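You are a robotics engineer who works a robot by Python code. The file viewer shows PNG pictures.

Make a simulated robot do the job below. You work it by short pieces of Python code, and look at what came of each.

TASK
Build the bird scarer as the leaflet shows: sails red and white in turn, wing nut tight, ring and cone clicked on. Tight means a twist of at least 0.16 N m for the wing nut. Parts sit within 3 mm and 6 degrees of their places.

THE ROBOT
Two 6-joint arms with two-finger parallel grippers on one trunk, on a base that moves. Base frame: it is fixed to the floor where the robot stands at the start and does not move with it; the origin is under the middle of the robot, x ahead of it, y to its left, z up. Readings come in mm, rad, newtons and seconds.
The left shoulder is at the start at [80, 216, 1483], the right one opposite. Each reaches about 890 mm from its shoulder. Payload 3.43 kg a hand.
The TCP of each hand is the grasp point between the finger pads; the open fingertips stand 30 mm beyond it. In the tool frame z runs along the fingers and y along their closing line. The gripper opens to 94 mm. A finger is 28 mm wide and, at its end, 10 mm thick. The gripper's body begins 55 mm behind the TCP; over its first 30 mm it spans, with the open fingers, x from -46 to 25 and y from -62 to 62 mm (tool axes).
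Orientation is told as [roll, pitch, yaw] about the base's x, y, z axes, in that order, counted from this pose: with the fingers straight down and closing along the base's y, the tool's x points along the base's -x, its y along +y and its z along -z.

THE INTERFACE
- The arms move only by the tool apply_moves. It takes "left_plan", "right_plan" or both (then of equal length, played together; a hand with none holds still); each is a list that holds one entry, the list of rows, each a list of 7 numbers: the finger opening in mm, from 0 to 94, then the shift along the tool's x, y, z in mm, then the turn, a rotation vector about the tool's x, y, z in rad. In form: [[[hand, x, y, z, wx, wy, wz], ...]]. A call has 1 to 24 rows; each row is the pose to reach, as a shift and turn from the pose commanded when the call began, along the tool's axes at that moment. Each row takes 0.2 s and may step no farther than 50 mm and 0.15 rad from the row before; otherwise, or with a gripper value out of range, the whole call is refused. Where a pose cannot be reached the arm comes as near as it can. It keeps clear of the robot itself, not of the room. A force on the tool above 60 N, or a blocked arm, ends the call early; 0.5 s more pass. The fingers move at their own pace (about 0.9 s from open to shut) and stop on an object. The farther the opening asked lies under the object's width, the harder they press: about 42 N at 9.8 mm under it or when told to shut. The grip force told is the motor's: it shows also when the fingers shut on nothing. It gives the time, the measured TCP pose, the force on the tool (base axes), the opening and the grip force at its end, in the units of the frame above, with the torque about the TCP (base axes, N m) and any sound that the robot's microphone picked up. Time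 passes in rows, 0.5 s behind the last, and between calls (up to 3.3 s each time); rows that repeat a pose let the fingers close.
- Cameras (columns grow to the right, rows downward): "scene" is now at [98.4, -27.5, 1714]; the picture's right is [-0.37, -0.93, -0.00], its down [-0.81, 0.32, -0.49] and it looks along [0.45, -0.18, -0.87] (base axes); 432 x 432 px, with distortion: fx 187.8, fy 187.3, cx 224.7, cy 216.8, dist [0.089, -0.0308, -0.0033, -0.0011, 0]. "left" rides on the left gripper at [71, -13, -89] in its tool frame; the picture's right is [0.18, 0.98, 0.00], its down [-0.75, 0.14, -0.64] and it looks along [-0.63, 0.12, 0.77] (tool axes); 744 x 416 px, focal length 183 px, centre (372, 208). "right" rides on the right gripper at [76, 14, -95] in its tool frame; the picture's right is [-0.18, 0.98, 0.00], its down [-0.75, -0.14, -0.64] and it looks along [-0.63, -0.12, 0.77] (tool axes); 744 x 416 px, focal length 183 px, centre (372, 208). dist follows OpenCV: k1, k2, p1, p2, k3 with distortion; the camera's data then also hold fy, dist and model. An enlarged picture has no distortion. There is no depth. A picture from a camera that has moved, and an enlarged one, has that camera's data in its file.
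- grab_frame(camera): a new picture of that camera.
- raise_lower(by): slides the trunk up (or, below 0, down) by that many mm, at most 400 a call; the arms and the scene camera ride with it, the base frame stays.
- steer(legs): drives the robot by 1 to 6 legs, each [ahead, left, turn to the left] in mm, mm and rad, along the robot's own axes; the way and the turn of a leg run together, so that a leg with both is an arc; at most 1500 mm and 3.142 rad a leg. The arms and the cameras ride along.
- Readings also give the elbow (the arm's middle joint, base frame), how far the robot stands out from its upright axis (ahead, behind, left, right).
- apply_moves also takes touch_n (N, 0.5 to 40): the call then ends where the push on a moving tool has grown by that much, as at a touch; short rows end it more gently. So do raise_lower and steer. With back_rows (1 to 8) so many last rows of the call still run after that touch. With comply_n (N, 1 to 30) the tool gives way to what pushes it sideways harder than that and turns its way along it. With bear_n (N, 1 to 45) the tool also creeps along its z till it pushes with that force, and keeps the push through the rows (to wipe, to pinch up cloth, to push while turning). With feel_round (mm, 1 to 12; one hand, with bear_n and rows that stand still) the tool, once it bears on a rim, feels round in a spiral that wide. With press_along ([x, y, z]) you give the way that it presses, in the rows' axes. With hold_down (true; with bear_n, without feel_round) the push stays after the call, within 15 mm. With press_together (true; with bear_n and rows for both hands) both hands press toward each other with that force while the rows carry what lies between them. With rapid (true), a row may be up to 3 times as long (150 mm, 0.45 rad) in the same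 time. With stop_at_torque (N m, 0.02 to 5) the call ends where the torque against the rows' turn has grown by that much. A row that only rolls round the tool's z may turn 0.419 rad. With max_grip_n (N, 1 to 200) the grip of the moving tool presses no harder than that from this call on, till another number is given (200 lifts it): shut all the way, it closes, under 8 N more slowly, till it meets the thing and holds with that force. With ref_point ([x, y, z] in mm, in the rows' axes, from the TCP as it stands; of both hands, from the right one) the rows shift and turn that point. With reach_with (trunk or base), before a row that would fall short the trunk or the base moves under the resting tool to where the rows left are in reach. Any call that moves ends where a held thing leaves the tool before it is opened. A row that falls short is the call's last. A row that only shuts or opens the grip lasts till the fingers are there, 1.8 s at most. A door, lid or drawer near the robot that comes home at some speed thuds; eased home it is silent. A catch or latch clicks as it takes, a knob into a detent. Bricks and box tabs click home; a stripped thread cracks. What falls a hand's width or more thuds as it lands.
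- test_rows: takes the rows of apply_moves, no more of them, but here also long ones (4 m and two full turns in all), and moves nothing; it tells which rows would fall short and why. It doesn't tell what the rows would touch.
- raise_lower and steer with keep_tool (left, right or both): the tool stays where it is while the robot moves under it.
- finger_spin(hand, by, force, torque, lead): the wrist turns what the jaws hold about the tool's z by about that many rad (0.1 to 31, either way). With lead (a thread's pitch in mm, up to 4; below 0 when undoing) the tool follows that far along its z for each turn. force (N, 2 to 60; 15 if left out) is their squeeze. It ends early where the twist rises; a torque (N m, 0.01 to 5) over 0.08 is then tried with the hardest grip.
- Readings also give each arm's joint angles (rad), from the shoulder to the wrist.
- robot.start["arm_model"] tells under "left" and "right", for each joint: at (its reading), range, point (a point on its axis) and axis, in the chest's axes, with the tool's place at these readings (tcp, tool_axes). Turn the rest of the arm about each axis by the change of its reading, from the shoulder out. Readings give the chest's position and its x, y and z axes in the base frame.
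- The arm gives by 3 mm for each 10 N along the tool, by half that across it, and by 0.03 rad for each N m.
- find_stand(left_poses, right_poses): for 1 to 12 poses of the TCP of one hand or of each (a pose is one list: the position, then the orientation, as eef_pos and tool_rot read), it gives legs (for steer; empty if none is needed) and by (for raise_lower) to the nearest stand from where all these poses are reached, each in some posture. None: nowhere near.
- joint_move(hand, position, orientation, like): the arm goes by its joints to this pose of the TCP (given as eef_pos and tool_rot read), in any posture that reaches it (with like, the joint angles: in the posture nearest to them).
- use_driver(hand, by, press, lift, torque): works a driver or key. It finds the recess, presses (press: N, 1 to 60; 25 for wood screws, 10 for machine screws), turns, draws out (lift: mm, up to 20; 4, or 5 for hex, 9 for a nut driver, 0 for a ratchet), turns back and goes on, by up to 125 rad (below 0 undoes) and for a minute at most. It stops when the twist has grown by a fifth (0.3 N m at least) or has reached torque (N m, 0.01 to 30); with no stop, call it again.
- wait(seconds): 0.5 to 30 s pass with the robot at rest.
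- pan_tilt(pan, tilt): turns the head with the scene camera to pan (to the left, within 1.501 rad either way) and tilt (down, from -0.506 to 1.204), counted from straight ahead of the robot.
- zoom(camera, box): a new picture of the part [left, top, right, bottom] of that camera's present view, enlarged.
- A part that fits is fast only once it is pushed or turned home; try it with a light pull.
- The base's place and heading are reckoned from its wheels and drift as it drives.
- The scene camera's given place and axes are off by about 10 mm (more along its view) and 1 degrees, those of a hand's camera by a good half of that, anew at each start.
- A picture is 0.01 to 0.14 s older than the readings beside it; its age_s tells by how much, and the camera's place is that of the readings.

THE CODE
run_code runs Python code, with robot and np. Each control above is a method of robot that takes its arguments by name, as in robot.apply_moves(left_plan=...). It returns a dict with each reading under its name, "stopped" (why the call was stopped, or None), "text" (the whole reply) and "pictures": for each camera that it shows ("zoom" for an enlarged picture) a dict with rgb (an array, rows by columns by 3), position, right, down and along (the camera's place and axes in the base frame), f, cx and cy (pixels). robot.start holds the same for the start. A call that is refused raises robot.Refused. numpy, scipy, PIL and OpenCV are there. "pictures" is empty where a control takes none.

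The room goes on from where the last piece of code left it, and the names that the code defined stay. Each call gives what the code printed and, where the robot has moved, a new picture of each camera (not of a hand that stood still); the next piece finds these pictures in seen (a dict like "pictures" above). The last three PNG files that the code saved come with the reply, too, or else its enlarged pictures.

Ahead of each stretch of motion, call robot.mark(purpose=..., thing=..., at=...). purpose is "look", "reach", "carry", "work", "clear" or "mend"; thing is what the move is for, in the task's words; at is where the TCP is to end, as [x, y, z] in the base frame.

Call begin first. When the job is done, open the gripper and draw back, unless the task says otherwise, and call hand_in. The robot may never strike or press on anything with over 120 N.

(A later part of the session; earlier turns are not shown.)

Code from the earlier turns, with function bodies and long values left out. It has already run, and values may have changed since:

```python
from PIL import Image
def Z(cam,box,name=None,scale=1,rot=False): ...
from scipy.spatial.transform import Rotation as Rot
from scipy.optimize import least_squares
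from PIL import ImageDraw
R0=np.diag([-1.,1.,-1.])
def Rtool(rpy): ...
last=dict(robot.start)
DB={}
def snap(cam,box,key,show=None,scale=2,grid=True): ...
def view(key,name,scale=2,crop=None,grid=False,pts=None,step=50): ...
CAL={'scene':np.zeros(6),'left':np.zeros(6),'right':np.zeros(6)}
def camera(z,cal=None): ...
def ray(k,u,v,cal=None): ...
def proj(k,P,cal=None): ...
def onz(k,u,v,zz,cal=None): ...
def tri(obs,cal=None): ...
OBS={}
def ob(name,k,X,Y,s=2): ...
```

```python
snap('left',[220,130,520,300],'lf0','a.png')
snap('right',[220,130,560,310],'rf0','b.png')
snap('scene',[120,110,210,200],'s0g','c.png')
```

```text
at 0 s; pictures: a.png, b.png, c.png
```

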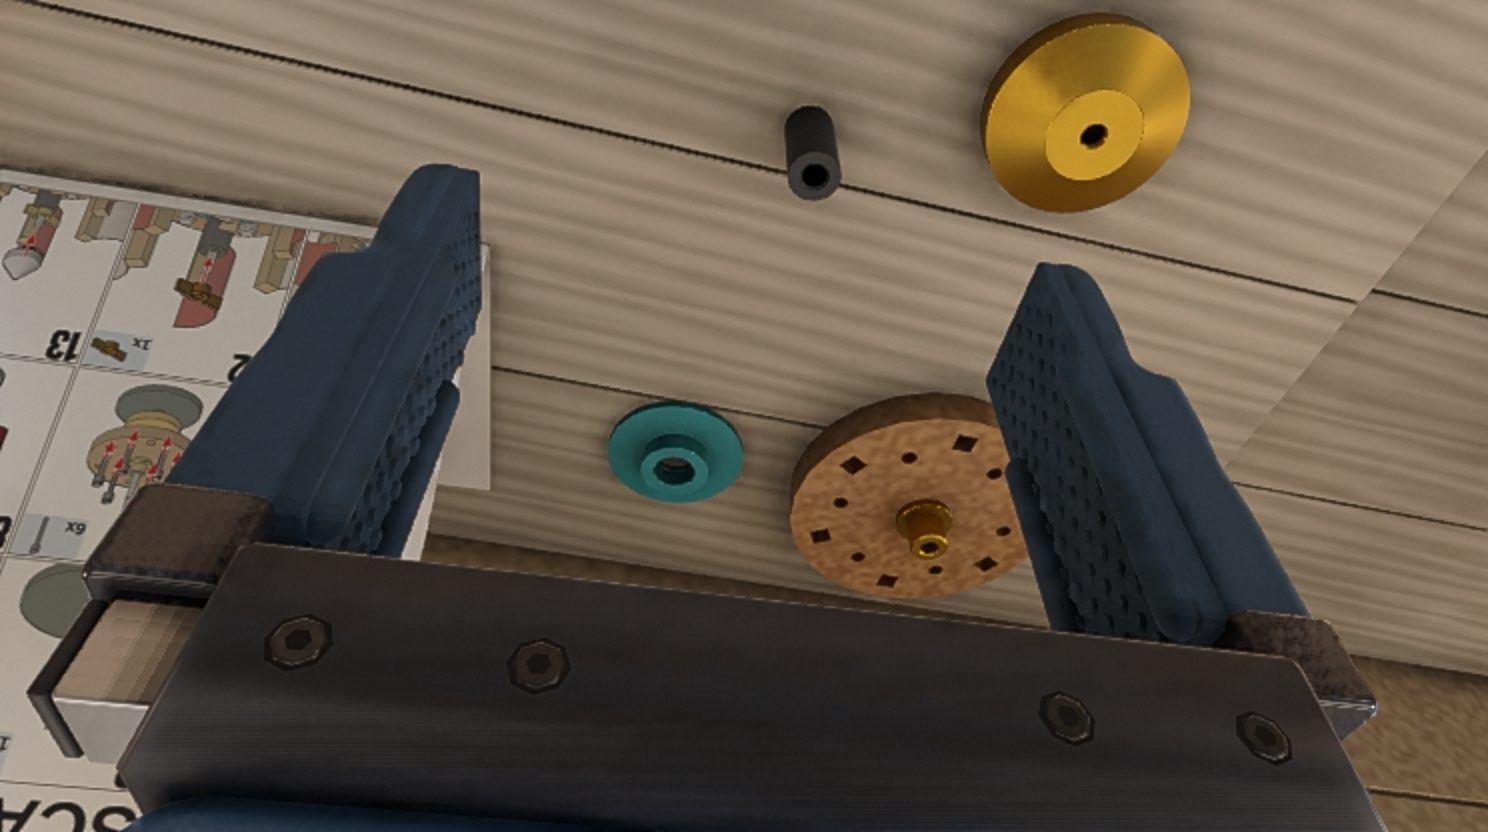

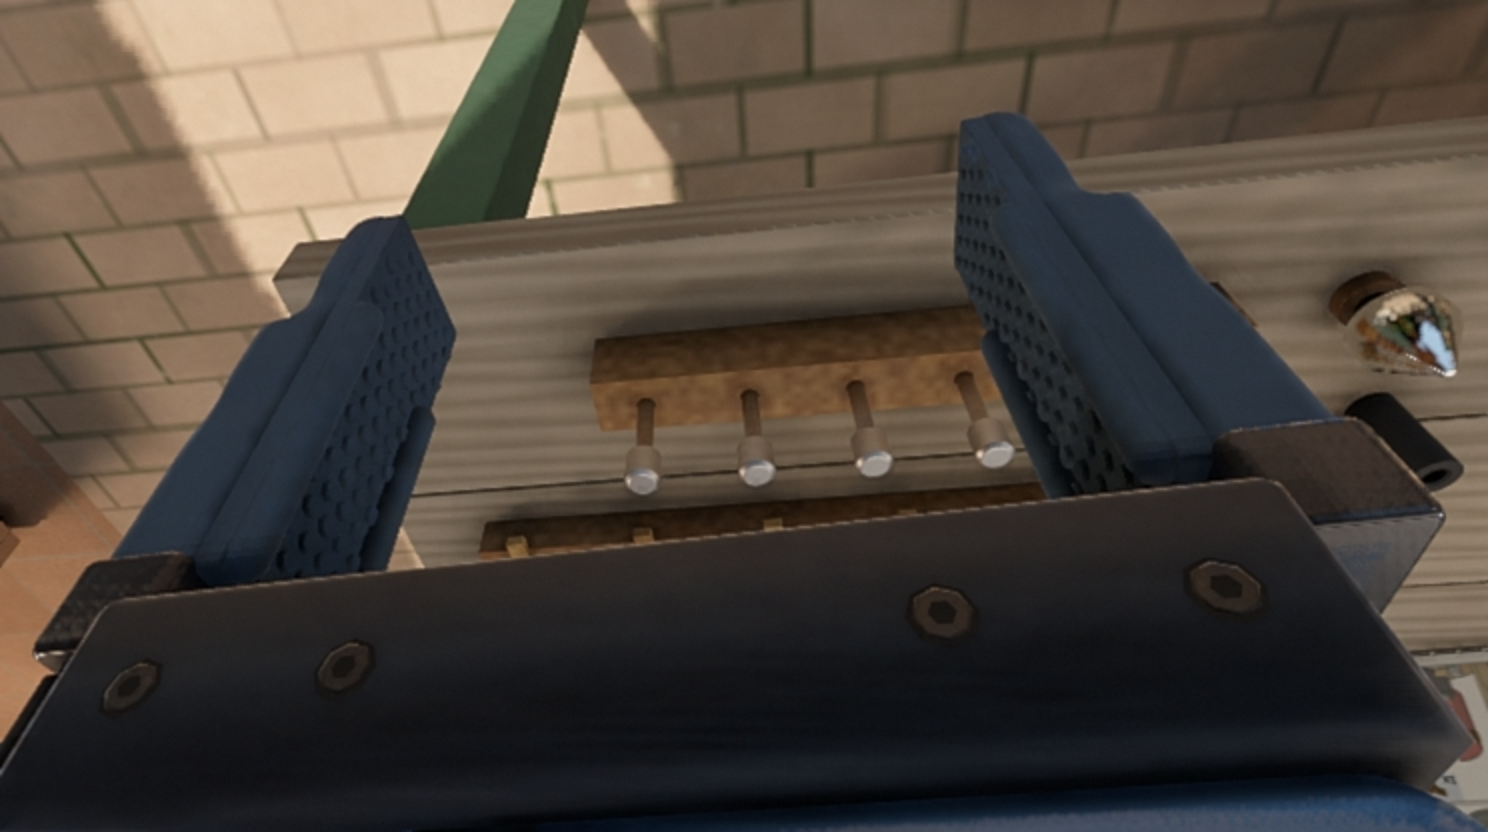

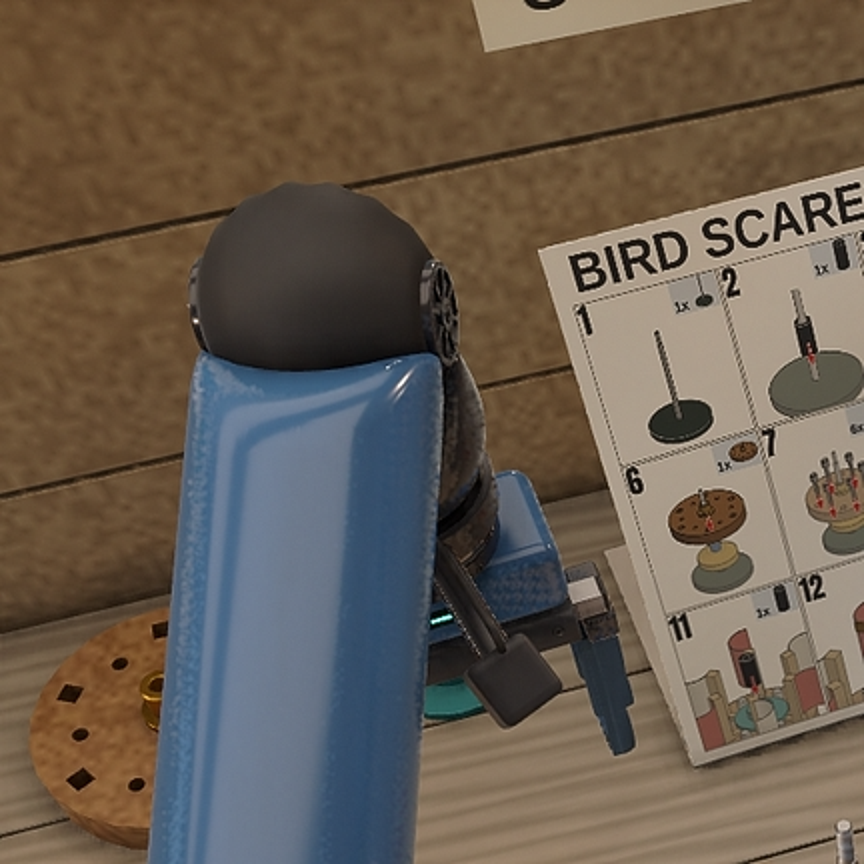

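```python
snap('left',[255,155,379,225],'lfa');snap('left',[375,175,499,245],'lfb')
snap('right',[255,165,379,235],'rfa');snap('right',[385,145,509,215],'rfb')
def tile(keys,name,scale=1,cols=2):
    ims=[DB[k]['rgb'] for k in keys]
    while len(ims)%cols: ims.append(np.zeros_like(ims[0]))
    im=np.vstack([np.hstack(ims[i:i+cols]) for i in range(0,len(ims),cols)])
    im=Image.fromarray(im)
    if scale!=1: im=im.resize((int(im.width*scale),int(im.height*scale)),Image.BICUBIC)
    im.save(name)
tile(['lfa','lfb','rfa','rfb'],'a.png')
```

```text
at 0 s; pictures: a.png
```

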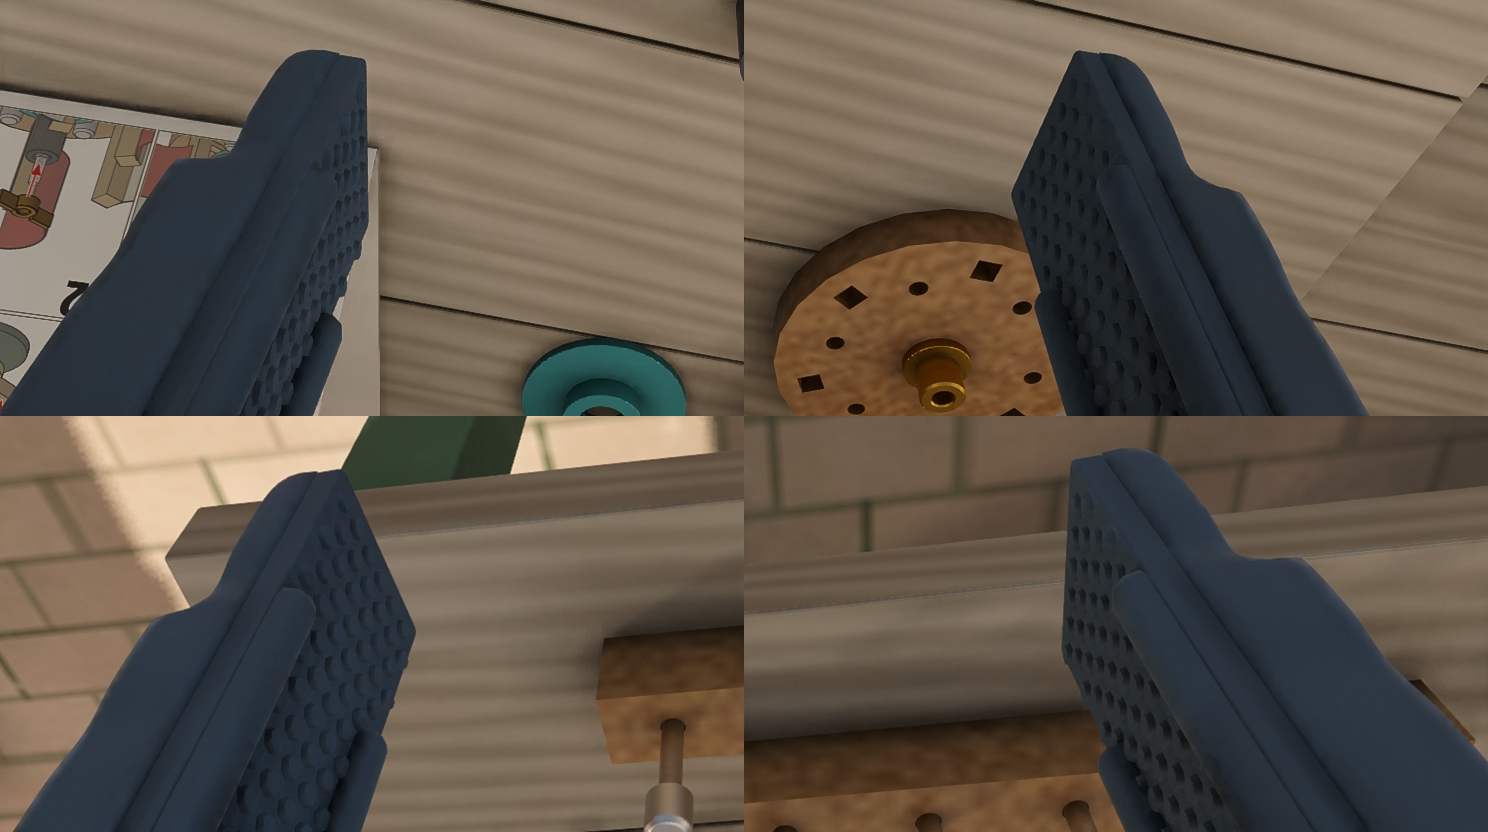

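```python
def camR(z):
    R=np.stack([z['right'],z['down'],z['along']],1);U,_,Vt=np.linalg.svd(R);return U@Vt
NOM={}
for h,t in (('left',[71,-13,-89]),('right',[76,14,-95])):
    Rt=np.array(robot.start['arm_model'][h]['tool_axes']).T
    Rc=np.array(robot.start['chest axes']).T
    NOM[h]=[np.array(t,float),(Rc@Rt).T@camR(robot.start['pictures'][h])]
    U,_,Vt=np.linalg.svd(NOM[h][1]);NOM[h][1]=U@Vt
    print(h,np.array2string(NOM[h][1],precision=4))
def toolpose(k):
    z=DB[k] if isinstance(k,str) else k
    t,Rn=NOM[z['cam']];Rt=camR(z)@Rn.T
    return np.array(z['position'])-Rt@t,Rt
def projT(k,P,cal=None):
    p,R=toolpose(k);return proj(k,p+np.asarray(P,float)@R.T,cal)
TOB=[('tn',-1,'lfa',366,60),('tn',1,'lfb',333,50),('tn',-1,'rfa',345,54),('tn',1,'rfb',327,45),
('tf',-1,'lfa',368,221),('tf',1,'lfb',267,195),('tf',-1,'rfa',416,216),('tf',1,'rfb',318,235)]
for n,sg,k,X,Y in [('s1',-1,'lf0',298,641),('s2',-1,'lf0',538,665),('s2',1,'lf0',1067,717),('s1',1,'lf0',1264,737),
 ('s1',-1,'rf0',131,686),('s2',-1,'rf0',344,666),('s2',1,'rf0',941,612),('s1',1,'rf0',1225,587)]: TOB.append((n,sg,k,X/2,Y/2))
def toolpts(g):
    return {'tn':np.array([g[0],g[1],g[2]]),'tf':np.array([-g[0],g[1],g[2]]),'s1':np.array([g[3],g[4],g[6]]),'s2':np.array([g[3],g[5],g[6]])}
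G0=np.array([12,47,30,25,45,20,-62.])
def BA(extra=None,verbose=True):
    names=list(OBS);P0=np.array([tri(OBS[n])[0] for n in names])
    def unpack(x):
        cal={'scene':x[0:6],'left':x[6:12],'right':x[12:18]}
        return cal,x[18:25],dict(zip(names,x[25:].reshape(-1,3)))
    def res(x):
        cal,g,P=unpack(x);r=[]
        r+=list(cal['scene']/np.array([6,6,10,.012,.012,.012]))
        for h in('left','right'): r+=list(cal[h]/np.array([3.5,3.5,5,.007,.007,.007]))
        r+=[(g[1]-47)/.5,(g[2]-30)/.7]
        T=toolpts(g)
        for n,sg,k,u,v in TOB: r+=list((projT(k,T[n]*[1,sg,1],cal)-[u,v])/(1.5 if n[0]=='t' else .7))
        for n in names:
            for k,u,v in OBS[n]: r+=list((proj(k,P[n],cal)-[u,v])/1.0)
        if extra: r+=extra(P)
        return np.array(r)
    x0=np.r_[CAL['scene'],CAL['left'],CAL['right'],G0,P0.ravel()]
    s=least_squares(res,x0,x_scale='jac')
    cal,g,P=unpack(s.x);sd=np.sqrt(np.diag(np.linalg.pinv(s.jac.T@s.jac)))
    if verbose:
        print('cost',s.cost,len(s.fun))
        for i,c in enumerate(cal): print(c,cal[c][:3],np.degrees(cal[c][3:]),'sd',sd[6*i:6*i+3],np.degrees(sd[6*i+3:6*i+6]))
        print('g',g)
        for i,n in enumerate(names): print(n,P[n],sd[25+3*i:28+3*i],[np.round(proj(k,P[n],cal)-[u,v],1).tolist() for k,u,v in OBS[n]])
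        T=toolpts(g);print([np.round(projT(k,T[n]*[1,sg,1],cal)-[u,v],1).tolist() for n,sg,k,u,v in TOB])
    return cal,g,P
def ex(P):
    r=list((P['shafttop']-P['shaftfoot'])[:2]/.5)
    r+=[(P['pin%d'%i][2]-P['pin5'][2])/.3 for i in(2,3,4)]
    return r
cal,g,P=BA(ex)
```

```text
left [[ 0.1838 -0.7542 -0.6304]
 [ 0.983   0.1412  0.1177]
 [ 0.0002 -0.6413  0.7673]]
right [[-0.183  -0.7543 -0.6305]
 [ 0.9831 -0.1406 -0.117 ]
 [-0.0004 -0.6413  0.7673]]
cost 20.466550229705184 121
scene [-2.13  5.23 -1.4 ] [-0.14  1.05  0.73] sd [3.4  3.65 2.75] [0.23 0.19 0.08]
left [ -0.29  -4.3  -17.22] [-0.05 -0.08  0.2 ] sd [0.35 0.58 1.57] [0.14 0.13 0.07]
right [-0.89  0.65  5.16] [-0.16 -0.83 -0.31] sd [0.25 0.57 1.44] [0.14 0.09 0.05]
g [ 13.17  46.58  30.06  23.53  38.45  21.11 -61.44]
shafttop [ 566.74 -151.61 1024.92] [0.94 0.68 1.75] [[-0.5, 0.1], [-0.0, -0.2]]
shaftfoot [ 566.56 -151.52  813.69] [1.03 0.56 2.08] [[0.0, -0.4], [0.5, -0.4], [-0.4, 0.8]]
tubeLtop [708.42  27.12 843.71] [1.52 0.94 2.62] [[-0.1, -0.4], [-1.0, 1.0], [0.4, -1.1]]
washer [478.54  49.92 811.51] [1.13 0.81 2.84] [[0.1, -0.0], [0.1, 0.0]]
nut [523.25 117.34 807.52] [1.17 1.2  3.05] [[0.4, 0.1], [0.2, 0.2]]
tubeRtop [ 529.42 -379.17  845.16] [1.39 0.96 1.94] [[-0.1, 0.9], [-0.2, 0.6]]
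conetip [ 449.41 -409.37  853.22] [1.3  0.97 1.81] [[-0.0, 0.4], [-0.0, 0.2]]
pin5 [ 428.18 -753.79  880.72] [1.92 0.61 2.08] [[-0.0, 0.3], [-0.0, 0.1]]
pin4 [ 431.24 -704.21  880.71] [1.93 0.48 2.1 ] [[0.2, -0.2], [0.1, -0.0]]
pin3 [ 434.31 -654.03  880.73] [1.89 0.52 2.08] [[0.0, -0.3], [0.0, -0.1]]
pin2 [ 437.37 -604.19  880.74] [1.84 0.67 2.06] [[-0.2, 0.3], [-0.1, 0.1]]
prackc [ 409.65 -777.41  830.86] [2.52 1.07 3.2 ] [[0.1, -0.5], [0.1, -0.2]]
hubtop [942.71 155.77 843.7 ] [3.6  2.73 3.58] [[0.4, -0.5], [-0.1, 0.4]]
ringtop [935.11  -8.06 812.97] [2.77 1.5  3.22] [[0.2, -0.4], [-0.1, 0.3]]
leafc [ 797.02 -124.88  800.93] [1.95 1.17 2.73] [[0.0, -0.3], [0.1, -0.2]]
[[-0.3, -0.4], [-0.9, 0.7], [-1.1, 0.1], [0.3, -0.2], [0.1, 2.4], [0.3, -1.9], [0.7, -0.8], [0.4, -0.3], [-0.1, -0.2], [0.1, -0.2], [0.1, 0.2], [0.1, 0.0], [-0.0, 0.2], [0.2, 0.4], [0.1, 0.1], [-0.3, -0.4]]
at 0 s; pictures: none, as the robot has not moved
```

```python
CAL={c:np.r_[cal[c],0.] for c in cal}
def camera(z,cal=None):
    if isinstance(z,str): z=DB[z]
    c=(cal or CAL)[z['cam']]
    if '_R' not in z: z['_R']=camR(z)
    R=z['_R']
    return np.array(z['position'])+R@c[:3], R@Rot.from_rotvec(c[3:6]).as_matrix(), {'f':z['f']*(1+c[6]),'cx':z['cx'],'cy':z['cy']}
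def BA(extra=None,verbose=True,fs=.02):
    names=list(OBS);P0=np.array([tri(OBS[n])[0] for n in names])
    def unpack(x):
        cal={'scene':x[0:7],'left':x[7:14],'right':x[14:21]}
        return cal,x[21:28],dict(zip(names,x[28:].reshape(-1,3)))
    def res(x):
        cal,g,P=unpack(x);r=[]
        r+=list(cal['scene']/np.array([6,6,14,.012,.012,.012,fs]))
        for h in('left','right'): r+=list(cal[h]/np.array([3.5,3.5,9,.007,.007,.007,fs]))
        r+=[(g[1]-47)/.5,(g[2]-30)/.7]
        T=toolpts(g)
        for n,sg,k,u,v in TOB: r+=list((projT(k,T[n]*[1,sg,1],cal)-[u,v])/(1.5 if n[0]=='t' else .7))
        for n in names:
            for k,u,v in OBS[n]: r+=list((proj(k,P[n],cal)-[u,v])/1.0)
        if extra: r+=extra(P)
        return np.array(r)
    x0=np.r_[CAL['scene'],CAL['left'],CAL['right'],G0,P0.ravel()]
    s=least_squares(res,x0,x_scale='jac')
    cal,g,P=unpack(s.x);sd=np.sqrt(np.diag(np.linalg.pinv(s.jac.T@s.jac)))
    if verbose:
        print('cost',s.cost,len(s.fun))
        for i,c in enumerate(cal): print(c,cal[c][:3],np.degrees(cal[c][3:6]),round(cal[c][6]*100,2),'sd',sd[7*i:7*i+3],np.degrees(sd[7*i+3:7*i+6]),round(sd[7*i+6]*100,2))
        print('g',g)
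        for i,n in enumerate(names): print(n,P[n],sd[28+3*i:31+3*i],[np.round(proj(k,P[n],cal)-[u,v],1).tolist() for k,u,v in OBS[n]])
        T=toolpts(g);print([np.round(projT(k,T[n]*[1,sg,1],cal)-[u,v],1).tolist() for n,sg,k,u,v in TOB])
    return cal,g,P
cal,g,P=BA(ex)
```

```text
cost 15.400019738282476 124
scene [-1.43  4.    0.02] [-0.23  1.03  0.72] -0.23 sd [ 3.54  3.88 11.24] [0.25 0.2  0.08] 1.12
left [ -0.35  -3.91 -18.94] [ 0.05 -0.06  0.21] 0.6 sd [0.37 0.65 1.88] [0.18 0.13 0.07] 0.69
right [-0.84  1.05  3.85] [-0.08 -0.85 -0.33] 0.31 sd [0.3  0.64 1.69] [0.18 0.11 0.05] 0.59
g [ 13.24  46.84  29.97  23.5   38.83  21.32 -62.19]
shafttop [ 566.28 -151.78 1025.57] [0.99 0.74 1.89] [[-0.5, -0.1], [0.0, -0.1]]
shaftfoot [ 566.28 -151.63  813.31] [1.11 0.63 2.67] [[0.1, -0.4], [0.4, -0.6], [-0.4, 0.7]]
tubeLtop [708.6   27.33 842.9 ] [1.78 1.   3.41] [[-0.1, -0.3], [-0.9, 1.0], [0.4, -1.1]]
washer [478.09  50.02 811.56] [1.17 0.86 3.13] [[0.1, -0.0], [0.1, 0.0]]
nut [522.97 117.56 807.23] [1.23 1.28 3.49] [[0.4, 0.1], [0.2, 0.2]]
tubeRtop [ 529.07 -379.38  845.05] [1.47 1.01 2.42] [[-0.1, 0.9], [-0.2, 0.6]]
conetip [ 448.99 -409.56  853.36] [1.36 1.02 2.14] [[-0.0, 0.3], [-0.0, 0.2]]
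pin5 [ 427.7  -753.75  881.03] [1.98 0.64 2.34] [[-0.1, 0.3], [-0.0, 0.1]]
pin4 [ 430.76 -704.22  881.02] [1.98 0.5  2.36] [[0.2, -0.2], [0.1, -0.0]]
pin3 [ 433.83 -654.1   881.04] [1.94 0.53 2.34] [[0.0, -0.3], [0.0, -0.1]]
pin2 [ 436.88 -604.3   881.04] [1.89 0.7  2.32] [[-0.1, 0.4], [-0.1, 0.1]]
prackc [ 409.05 -777.31  831.34] [2.6  1.12 3.43] [[0.1, -0.5], [0.1, -0.2]]
hubtop [943.2  155.97 842.2 ] [3.93 2.78 4.72] [[0.4, -0.5], [-0.1, 0.4]]
ringtop [935.8   -7.79 811.32] [3.27 1.56 4.6 ] [[0.2, -0.3], [-0.1, 0.3]]
leafc [ 797.38 -124.81  799.74] [2.3  1.21 3.84] [[0.0, -0.2], [0.0, -0.1]]
[[-0.3, -0.4], [-0.8, 0.7], [-0.8, -0.0], [-0.0, -0.1], [-0.2, 2.5], [0.6, -1.7], [0.8, -0.9], [0.3, -0.3], [-0.1, -0.2], [0.1, -0.2], [0.0, 0.2], [0.1, 0.1], [-0.1, 0.2], [0.2, 0.4], [0.1, 0.1], [-0.2, -0.4]]
at 0 s; pictures: none, as the robot has not moved
```

```python
CAL,g,P=BA(ex,verbose=False,fs=1e-4)
def cylfit(k,pts,zz):
    Q=np.array([onz(k,u/2,v/2,zz) for u,v in pts])[:,:2]
    A=np.c_[2*Q,np.ones(len(Q))];s=np.linalg.lstsq(A,(Q**2).sum(1),rcond=None)[0]
    return s[:2],2*np.sqrt(s[2]+s[0]**2+s[1]**2)
print('blue top',[onz('l0a',1079/2,686/2,zz) for zz in(815,820,825)])
print('bell top',[onz('l0b',961/2,194/2,zz) for zz in(815,820,825)])
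print('bell rim',cylfit('l0b',[(829,195),(950,58),(1078,150),(925,288),(1040,243),(860,110)],808))
print('washer',cylfit('l0a',[(433,160),(527,40),(583,125),(497,245)],811))
print('tubeL',cylfit('l0b',[(589,243),(653,243),(621,213),(621,273)],843.5))
print('blue',cylfit('l0a',[(1040,700),(1123,668),(1100,644),(1062,726)],822))
print('hub',cylfit('l0b',[(594,660),(770,538),(735,756),(650,570),(850,725)],820))
print('ring',cylfit('l0b',[(371,580),(535,580),(452,522),(455,640)],803))
print('nut wings',onz('l0a',669/2,310/2,807),onz('l0a',656/2,514/2,807))
print('base',cylfit('l0c',[(797,80),(598,290),(945,750),(1137,490)],813.5))
for n,(X,Y) in {'s0':(277,288),'s1':(426,245),'s2':(572,204),'s3':(715,164)}.items(): print(n,onz('s0b',X/2,Y/2,900))
print('table front',onz('s0b',500/2,800/2,798),onz('s0c',800/2,690/2,798),onz('s0a',700/2,830/2,798))
print('table right',onz('s0c',828/2,365/2,798),onz('s0c',548/2,2/2,798))
print('wall foot',onz('s0g',10/2,630/2,798),onz('s0g',580/2,498/2,798))
print('leaf top left',[onz('s0g',539/2,248/2,zz) for zz in (950,1000,1050)])
snap('scene',[0,0,432,432],'s0full','a.png')
snap('right',[440,0,744,170],'r0base','b.png')
```

```text
blue top [array([564.74, 284.14, 815.  ]), array([564.29, 280.12, 820.  ]), array([563.84, 276.1 , 825.  ])]
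bell top [array([677.9 , 156.41, 815.  ]), array([676.01, 154.01, 820.  ]), array([674.13, 151.61, 825.  ])]
bell rim (array([675.73, 154.01]), np.float64(95.83129157748675))
washer (array([478.11,  49.72]), np.float64(37.95070264787511))
tubeL (array([707.77,  27.77]), np.float64(23.850519401761833))
blue (array([563.97, 279.12]), np.float64(24.215365043970255))
hub (array([942.17, 154.49]), np.float64(171.7501456280052))
ring (array([933.57,  -8.55]), np.float64(86.145106256443))
nut wings [500.25 107.74 807.  ] [545.74 126.63 807.  ]
base (array([ 566.52, -152.34]), np.float64(128.2775227432965))
s0 [ 592.28 -483.92  900.  ]
s1 [ 587.8  -559.13  900.  ]
s2 [ 582.71 -634.32  900.  ]
s3 [ 577.53 -709.7   900.  ]
table front [ 363.52 -493.83  798.  ] [ 354.44 -792.09  798.  ] [ 398.07 -128.91  798.  ]
table right [ 505.37 -928.8   798.  ] [ 776.32 -949.38  798.  ]
wall foot [1069.31  242.73  798.  ] [1041.27 -125.69  798.  ]
leaf top left [array([1094.73, -145.58,  950.  ]), array([1029.18, -137.59, 1000.  ]), array([ 963.63, -129.61, 1050.  ])]
at 0 s; pictures: a.png, b.png
```

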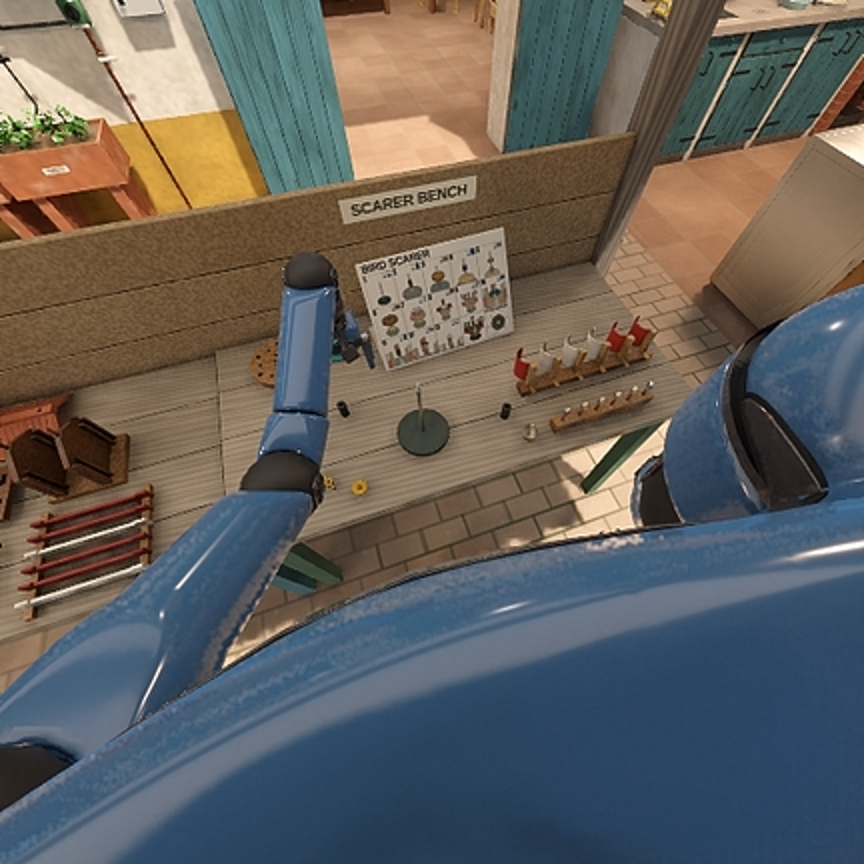

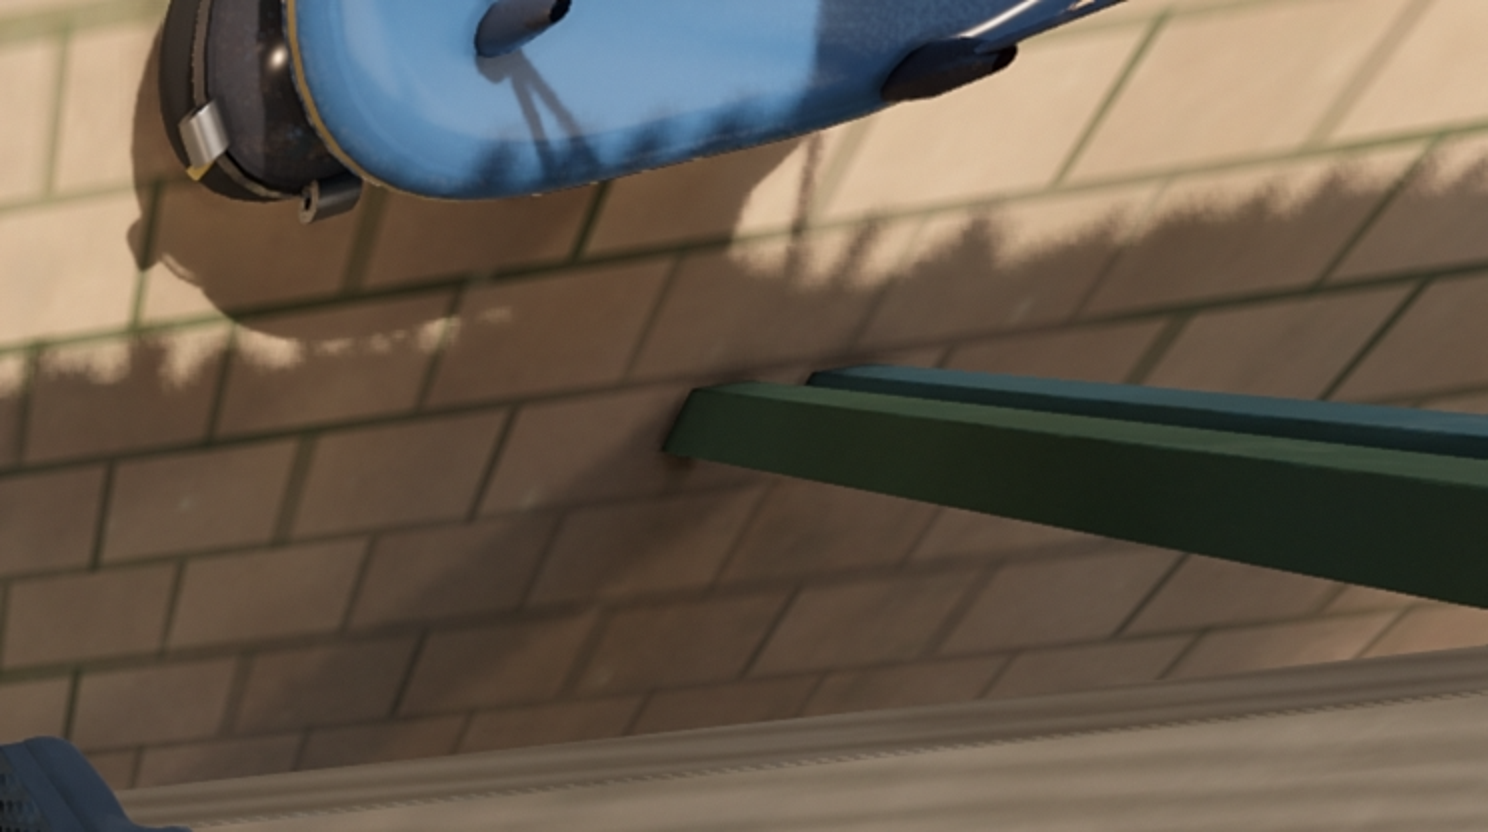

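```python
AM=robot.start['arm_model']
def fk(h,q):
    m=AM[h];R=np.eye(3);t=np.zeros(3);pts=[]
    for i in range(7):
        p=np.array(m['point'][i]);a=np.array(m['axis'][i],float)
        pts.append(R@p+t)
        if np.linalg.norm(a)>0:
            Ri=Rot.from_rotvec(a/np.linalg.norm(a)*(q[i]-m['at'][i])).as_matrix()
            t=t+R@(p-Ri@p);R=R@Ri
    return R@np.array(m['tcp'])+t,R@np.array(m['tool_axes']).T,np.array(pts)
def ik(h,p,R,stand,q0=None):
    # stand = (x,y,heading,chest z)
    Rc=Rot.from_euler('z',stand[2]).as_matrix();c=np.array([stand[0],stand[1],stand[3]])
    pc=Rc.T@(np.array(p)-c);Rl=Rc.T@R;rg=np.array(AM[h]['range']);idx=[0,1,3,4,5,6]
    q=np.array(AM[h]['at'] if q0 is None else q0,float)
    def f(x):
        qq=q.copy();qq[idx]=x;a,B,_=fk(h,qq)
        return np.r_[a-pc,200*Rot.from_matrix(B@Rl.T).as_rotvec()]
    s=least_squares(f,np.clip(q[idx],rg[idx,0]+1e-3,rg[idx,1]-1e-3),bounds=(rg[idx,0],rg[idx,1]))
    q[idx]=s.x;pts=fk(h,q)[2]@Rc.T+c
    return q,np.linalg.norm(s.fun),pts[3]
def Rg(yaw,tilt=0.): return Rot.from_euler('z',yaw).as_matrix()@Rot.from_euler('y',-tilt).as_matrix()@R0
T45=np.radians(45)
print(Rg(0,T45))
CORNER=np.array([13.,0,30.])
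S=np.array([566.4,-151.7])
def tcp_for(xy,zc,R,G=CORNER): return np.r_[xy,zc]-R@G
for cz in (1482,1400,1350):
    st=(0,0,0,cz);print(cz)
    for n,xy,zc,yaw in [('tube',(708,27.5),812,-.3),('bell',(676,154),801,-.1),('blue',(564,279),802,.1),('washer',(478,50),802,-.4),('top',S,1050,-.6),('bot',S,828,-.6)]:
        R=Rg(yaw,T45);print(' ',n,*ik('left',tcp_for(xy,zc,R),R,st))
print('leg',onz('r0base',665/2,450/2,0),onz('r0base',695/2,390/2,0),'base front',onz('r0base',490/2,198/2,200),onz('r0base',490/2,198/2,300))
print('leg R',onz('s0full',587/2,490/2,0),'leg L',onz('s0full',340/2,580/2,0))
snap('right',[690,215,744,255],'r0bell','a.png')
snap('left',[385,115,509,185],'l0bell','b.png')
```

```text
[[-0.71  0.    0.71]
 [ 0.    1.    0.  ]
 [-0.71  0.   -0.71]]
1482
  tube [-0.29  0.69  0.    0.22  0.06 -0.12 -0.07] 18.696533384574163 [ 327.61  142.2  1225.64]
  bell [-0.1   0.44  0.    0.59 -0.01 -0.25  0.02] 1.6401670301559851e-12 [ 267.06  196.17 1170.4 ]
  blue [ 0.14  0.02  0.    1.2   0.07 -0.44 -0.1 ] 2.6354028998827164e-13 [ 124.99  222.31 1120.79]
  washer [-0.39 -0.14  0.    1.37  0.01 -0.45 -0.02] 2.3243390872179084e-12 [  68.01  220.6  1118.12]
  top [-0.66  0.3   0.    1.63 -0.05 -1.15  0.06] 6.102413445811502e-13 [ 192.47  127.76 1147.19]
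  bot [-0.66  0.4   0.    0.76 -0.12 -0.38  0.16] 1.861433170521063e-12 [ 218.69  107.29 1163.46]
1400
  tube [-0.29  0.47  0.    0.87  0.02 -0.56 -0.02] 1.642988600834173e-13 [ 269.09  159.62 1094.13]
  bell [-0.1   0.28  0.    1.14 -0.01 -0.63  0.01] 5.46808003043037e-13 [ 213.3   201.78 1061.58]
  blue [ 0.14 -0.05  0.    1.56  0.05 -0.72 -0.07] 1.3828774409706287e-12 [  96.79  218.22 1036.31]
  washer [-0.39 -0.21  0.    1.71  0.01 -0.71 -0.01] 1.9773728752431436e-13 [  43.19  230.84 1038.04]
  top [-0.66  0.38  0.    1.78 -0.05 -1.38  0.05] 9.090982857132305e-13 [ 213.28  111.51 1077.75]
  bot [-0.66  0.29  0.    1.21 -0.07 -0.71  0.1 ] 1.201035725849223e-12 [ 189.32  130.22 1063.52]
1350
  tube [-0.29  0.42  0.    1.11  0.01 -0.75 -0.02] 5.609553745551288e-11 [ 254.92  163.82 1035.09]
  bell [-0.1   0.25  0.    1.34 -0.   -0.8   0.01] 6.425215668183907e-12 [ 203.33  202.82 1007.77]
  blue [ 0.14 -0.07  0.    1.73  0.04 -0.87 -0.06] 4.2681979967532366e-13 [ 91.48 217.45 986.1 ]
  washer [-0.39 -0.23  0.    1.88  0.01 -0.87 -0.01] 6.541962490655936e-13 [ 38.01 232.98 988.7 ]
  top [-0.66  0.45  0.    1.85 -0.04 -1.52  0.05] 7.366950888331495e-13 [ 231.1    97.6  1040.69]
  bot [-0.66  0.27  0.    1.39 -0.06 -0.88  0.08] 2.0251712679758235e-13 [ 184.9   133.67 1011.25]
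leg [508.51 292.49   0.  ] [456.52 295.69   0.  ] base front [244.76 -92.   200.  ] [ 236.51 -157.36  300.  ]
leg R [ 395.35 -864.81    0.  ] leg L [461.13 306.27   0.  ]
at 0 s; pictures: a.png, b.png
```

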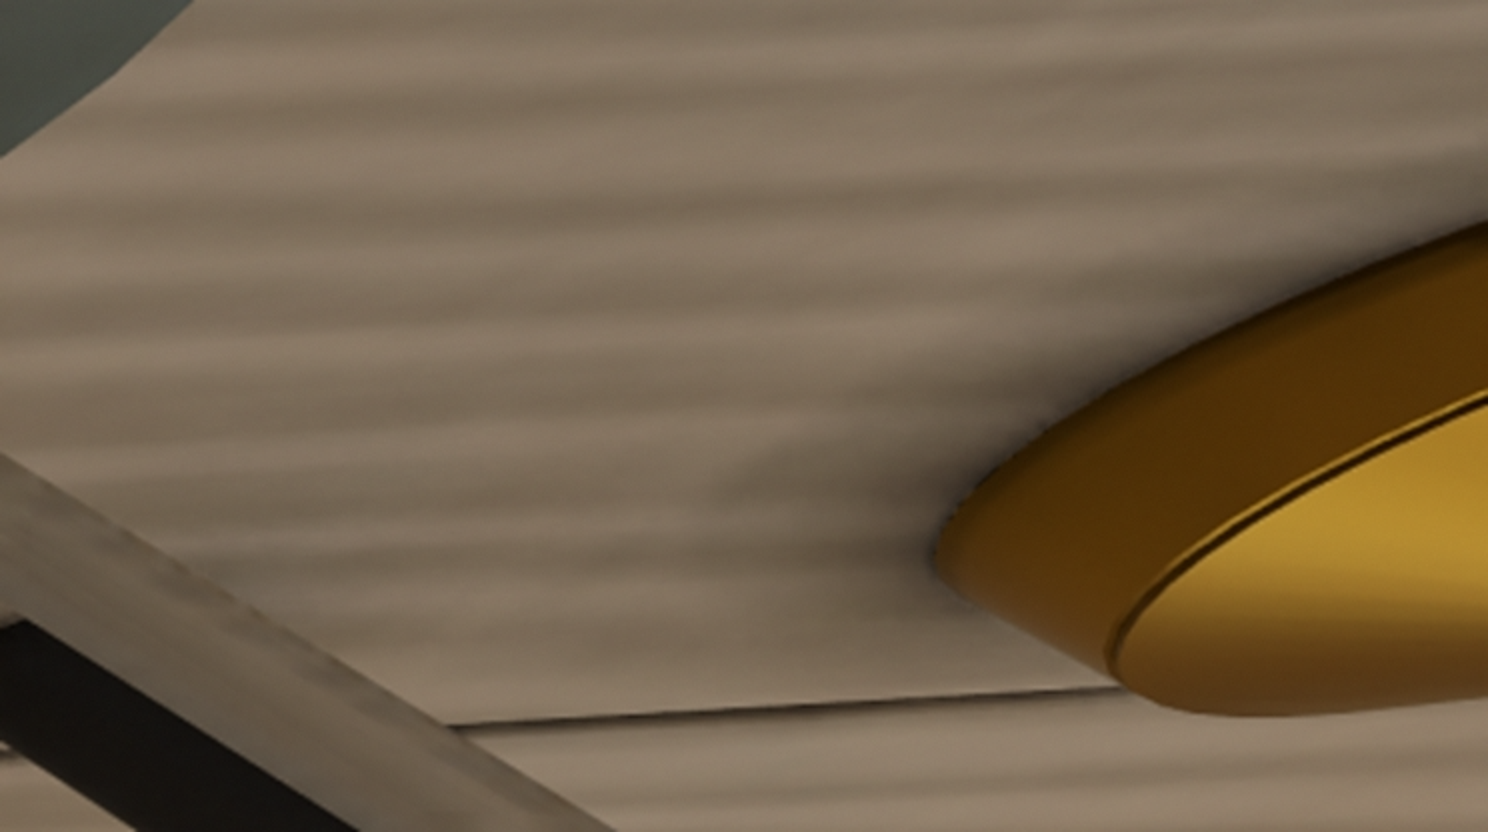

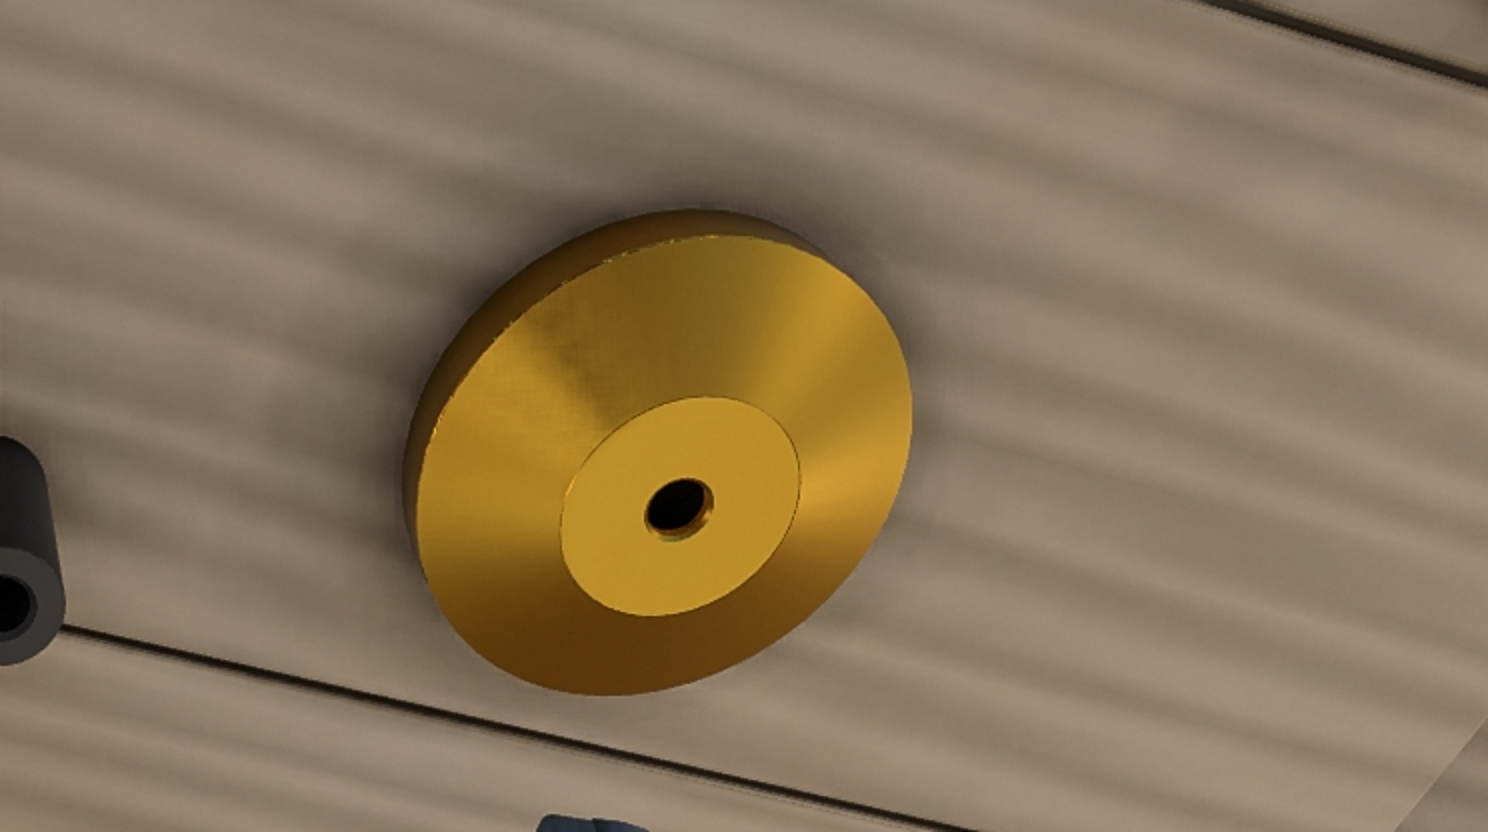

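```python
def circ_res(k,pts,c,zz,r,s=2,cal=None):
    out=[]
    for u,v in pts:
        Q=onz(k,u/s,v/s,zz,cal);d=Q[:2]-c;Q2=np.r_[c+d/np.linalg.norm(d)*r,zz]
        t=np.r_[-d[1],d[0],0]/np.linalg.norm(d);a=proj(k,Q2,cal);b=proj(k,Q2+t*.1,cal)-a;b/=np.linalg.norm(b)
        e=np.array([u/s,v/s])-a;out.append(e[0]*b[1]-e[1]*b[0])
    return out
def f(x):
    c=x[:2];r,z0,z1,z2,r2=x[2:]
    return (circ_res('l0bell',[(402,470),(690,208),(520,280),(440,370)],c,z0,r)+circ_res('l0bell',[(417,510),(720,236),(912,410),(610,695),(440,605),(830,590),(560,287),(865,290)],c,z1,r)
     +circ_res('l0bell',[(560,530),(710,396),(801,480),(650,616)],c,z2,r2)+circ_res('r0bell',[(933,555),(1100,390),(1300,286),(1480,222)],c,z0,r)+circ_res('r0bell',[(1108,665),(1200,545),(1480,392),(1280,716)],c,z1,r))
s=least_squares(f,[676,154,46,798,812,825,20]);print(s.x,s.fun)
```

```text
[675.51 153.21  46.19 795.15 810.19 822.49  22.04] [-1.13 -0.91  2.73  2.02 -0.96 -0.55  0.03 -0.27 -0.03  2.01 -0.21 -0.67 -0.36  0.27  0.14 -0.06  1.14 -0.89 -2.15  1.27  0.07  0.35 -1.29 -2.5 ]
at 0 s; pictures: none, as the robot has not moved
```

```python
from scipy.spatial.transform import Slerp
LOG=[]
def meas(h): return np.array(last[h+'_eef_pos'],float),Rtool(last[h+'_tool_rot'])
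CMD={h:meas(h) for h in('left','right')}
CMD['left']=(np.array([613.8,-15.8,1107.5]),R0.copy())
def upd(r,h=None,quiet=False):
    global last
    last=dict(last);last.update({k:v for k,v in r.items() if k!='pictures'});LOG.append(r)
    if not quiet:
        print('t',r.get('time_s'),'stopped:',r.get('stopped'))
        for hh in ([h] if h else ['left','right']):
            print(' ',hh,r[hh+'_eef_pos'],r[hh+'_tool_rot'],'F',r[hh+'_wrist_force'],'T',r[hh+'_ft_torque'],'gap',r[hh+'_finger_gap'],r[hh+'_gripper_force'],'q',r[hh+'_joint angles'])
        print('  chest',r['chest position'],r['robot x, y, heading'])
        known=('time_s','left_','right_','trunk travel','robot x','stands out','chest','head pan')
        for l in r['text'].split('\n'):
            if not l.startswith(known): print('  >',l)
    return r
def path(p0,R0_,way,v=40,w=.12,rad=40,ease=(1,1),G=np.zeros(3),n=None):
    # way: list of (point,R); the point G of the tool follows the rounded polyline
    ps=[p0+R0_@G]+[np.array(a,float) for a,_ in way];Rs=[R0_]+[b for _,b in way]
    sl=Slerp(np.arange(len(Rs)),Rot.from_matrix(np.array(Rs)))
    rads=rad if hasattr(rad,'__len__') else [rad]*len(ps)
    K=[(ps[0],0.)]
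    def line(b,tb):
        a,ta=K[-1]
        for u in np.linspace(0,1,41)[1:]: K.append((a+(b-a)*u,ta+(tb-ta)*u))
    for i in range(1,len(ps)-1):
        l0=np.linalg.norm(ps[i]-ps[i-1])+1e-9;l1=np.linalg.norm(ps[i+1]-ps[i])+1e-9
        f0=min(rads[i-1]/l0,.5);f1=min(rads[i-1]/l1,.5)
        a=ps[i]+(ps[i-1]-ps[i])*f0;b=ps[i]+(ps[i+1]-ps[i])*f1
        line(a,i-f0)
        for u in np.linspace(0,1,31)[1:]:
            K.append(((1-u)**2*a+2*u*(1-u)*ps[i]+u*u*b,(1-u)**2*(i-f0)+2*u*(1-u)*i+u*u*(i+f1)))
    line(ps[-1],len(ps)-1)
    Pk=np.array([k[0] for k in K]);tk=np.clip([k[1] for k in K],0,len(ps)-1);Rk=sl(tk)
    Tk=Pk-Rk.apply(G)
    ds=np.maximum(np.linalg.norm(np.diff(Tk,axis=0),axis=1)/v,(Rk[1:]*Rk[:-1].inv()).magnitude()/w)
    s=np.r_[0,np.cumsum(ds+1e-9)];L=s[-1]
    def prof(N):
        wt=np.ones(N)
        for j,e in enumerate([.35,.7]):
            if ease[0] and j<N: wt[j]=min(wt[j],e)
        for j,e in enumerate([.25,.6]):
            if ease[1] and j<N: wt[N-1-j]=min(wt[N-1-j],e)
        return wt
    N=1
    while prof(N).sum()<L: N+=1
    if n: N=max(n,N)
    ss=np.cumsum(prof(N));ss=ss/ss[-1]*L
    out=[]
    for x in ss:
        t=np.interp(x,s,tk);R=sl(min(t,len(ps)-1)).as_matrix();pp=np.array([np.interp(x,s,Pk[:,j]) for j in range(3)])
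        out.append((pp-R@G,R))
    return out
GAP={'left':94.,'right':94.}
def rows_of(h,poses,gap):
    p0,Rc=CMD[h]
    gaps=gap if hasattr(gap,'__len__') else [gap]*len(poses)
    return [[float(g)]+[float(x) for x in Rc.T@(p-p0)]+[float(x) for x in Rot.from_matrix(Rc.T@R).as_rotvec()] for (p,R),g in zip(poses,gaps)]
def run(h,poses,gap=None,test=False,quiet=False,**kw):
    if gap is None: gap=GAP[h]
    rows=rows_of(h,poses,gap)
    if test:
        r=robot.test_rows(**{h+'_plan':[rows]});print(len(rows),'rows:',r['text']);return r
    r=upd(robot.apply_moves(**{h+'_plan':[rows]},**kw),h,quiet)
    GAP[h]=rows[-1][0]
    if r['stopped'] or kw.get('bear_n') or kw.get('comply_n'): CMD[h]=meas(h)
    else:
        CMD[h]=poses[-1]
        p,R=meas(h)
        if not quiet: print('  meas-cmd',p-CMD[h][0],np.degrees(Rot.from_matrix(R@CMD[h][1].T).as_rotvec()))
    if h in r['pictures'] and not quiet:
        z=dict(r['pictures'][h]);z['cam']=h;pc,Rc=toolpose(z);print('  cam-cmd',pc-CMD[h][0],np.degrees(Rot.from_matrix(Rc@CMD[h][1].T).as_rotvec()))
    return r
def go(h,way,gap=None,test=False,v=40,w=.12,rad=40,ease=(1,1),G=np.zeros(3),n=None,**kw):
    return run(h,path(*CMD[h],way,v,w,rad,ease,G,n),gap,test,**kw)
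def trunk(by,**kw):
    r=upd(robot.raise_lower(by=by,**kw))
    for h in CMD:
        if kw.get('keep_tool') in (h,'both'): continue
        CMD[h]=(CMD[h][0]+[0,0,by],CMD[h][1])
    return r
def mark(purpose,thing,at): robot.mark(purpose=purpose,thing=thing,at=[float(x) for x in at])
Rtube=Rg(-.35,T45)
mark('reach','first black tube',tcp_for((708,27.5),812,Rtube))
r=trunk(-80)
print(r['text'])
for c in('left','right','scene'):
    z=robot.grab_frame(camera=c)['pictures'][c];print(c,z['position'],z['position']-robot.start['pictures'][c]['position'],z['along'].tolist())
```

```text
t 1.5 stopped: None
  left [613.7, -15.9, 1027.7] [0.0, 0.0, 0.0] F [-0.4, 0.0, 0.1] T [0.0, 0.0, -0.02] gap 94.0 0.1 q [-0.41, 0.737, 0.0, 1.187, 0.0, -1.923, 0.408]
  right [241.6, -703.5, 944.7] [0.0, -0.001, 0.001] F [0.8, 0.6, 0.4] T [0.02, 0.02, 0.0] gap 94.1 0.1 q [1.25, 0.475, 0.0, 1.379, 0.0, -1.852, -1.25]
  chest [1.4, 0.4, 1403.5] [-1.1, 2.6, 0.0]
time_s: 1.5
left_eef_pos: [613.7, -15.9, 1027.7]
left_tool_rot: [0.0, 0.0, 0.0]
left_wrist_force: [-0.4, 0.0, 0.1]
left_ft_torque: [0.0, 0.0, -0.02]
left_finger_gap: 94.0
left_gripper_force: 0.1
left_joint angles: [-0.41, 0.737, 0.0, 1.187, 0.0, -1.923, 0.408]
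left_elbow: [329.9, 108.2, 1159.7]
right_eef_pos: [241.6, -703.5, 944.7]
right_tool_rot: [0.0, -0.001, 0.001]
right_wrist_force: [0.8, 0.6, 0.4]
right_ft_torque: [0.02, 0.02, 0.0]
right_finger_gap: 94.1
right_gripper_force: 0.1
right_joint angles: [1.25, 0.475, 0.0, 1.379, 0.0, -1.852, -1.25]
right_elbow: [142.6, -405.4, 1099.0]
trunk travel left (down, up): [-734.0, 106.0]
robot x, y, heading: [-1.1, 2.6, 0.0]
stands out: [664.0, 332.0, 307.0, 765.0]
chest position: [1.4, 0.4, 1403.5]
chest axes: [[1.0, 0.0, -0.0002], [0.0, 1.0, 0.0002], [0.0002, -0.0002, 1.0]]
head pan, tilt: [-0.38, 1.059]
left [ 543.5  -29.7 1118.4] [ -0.3  -0.1 -79.3] [0.6317, 0.1187, -0.7662]
right [ 166.2 -690.2 1039.8] [  0.2  -1.  -78.9] [0.6302, -0.1195, -0.7672]
scene [  98.4  -27.5 1634.1] [  0.    0.  -79.9] [0.4538, -0.1817, -0.8724]
at 2 s; pictures: scene, right, left
```

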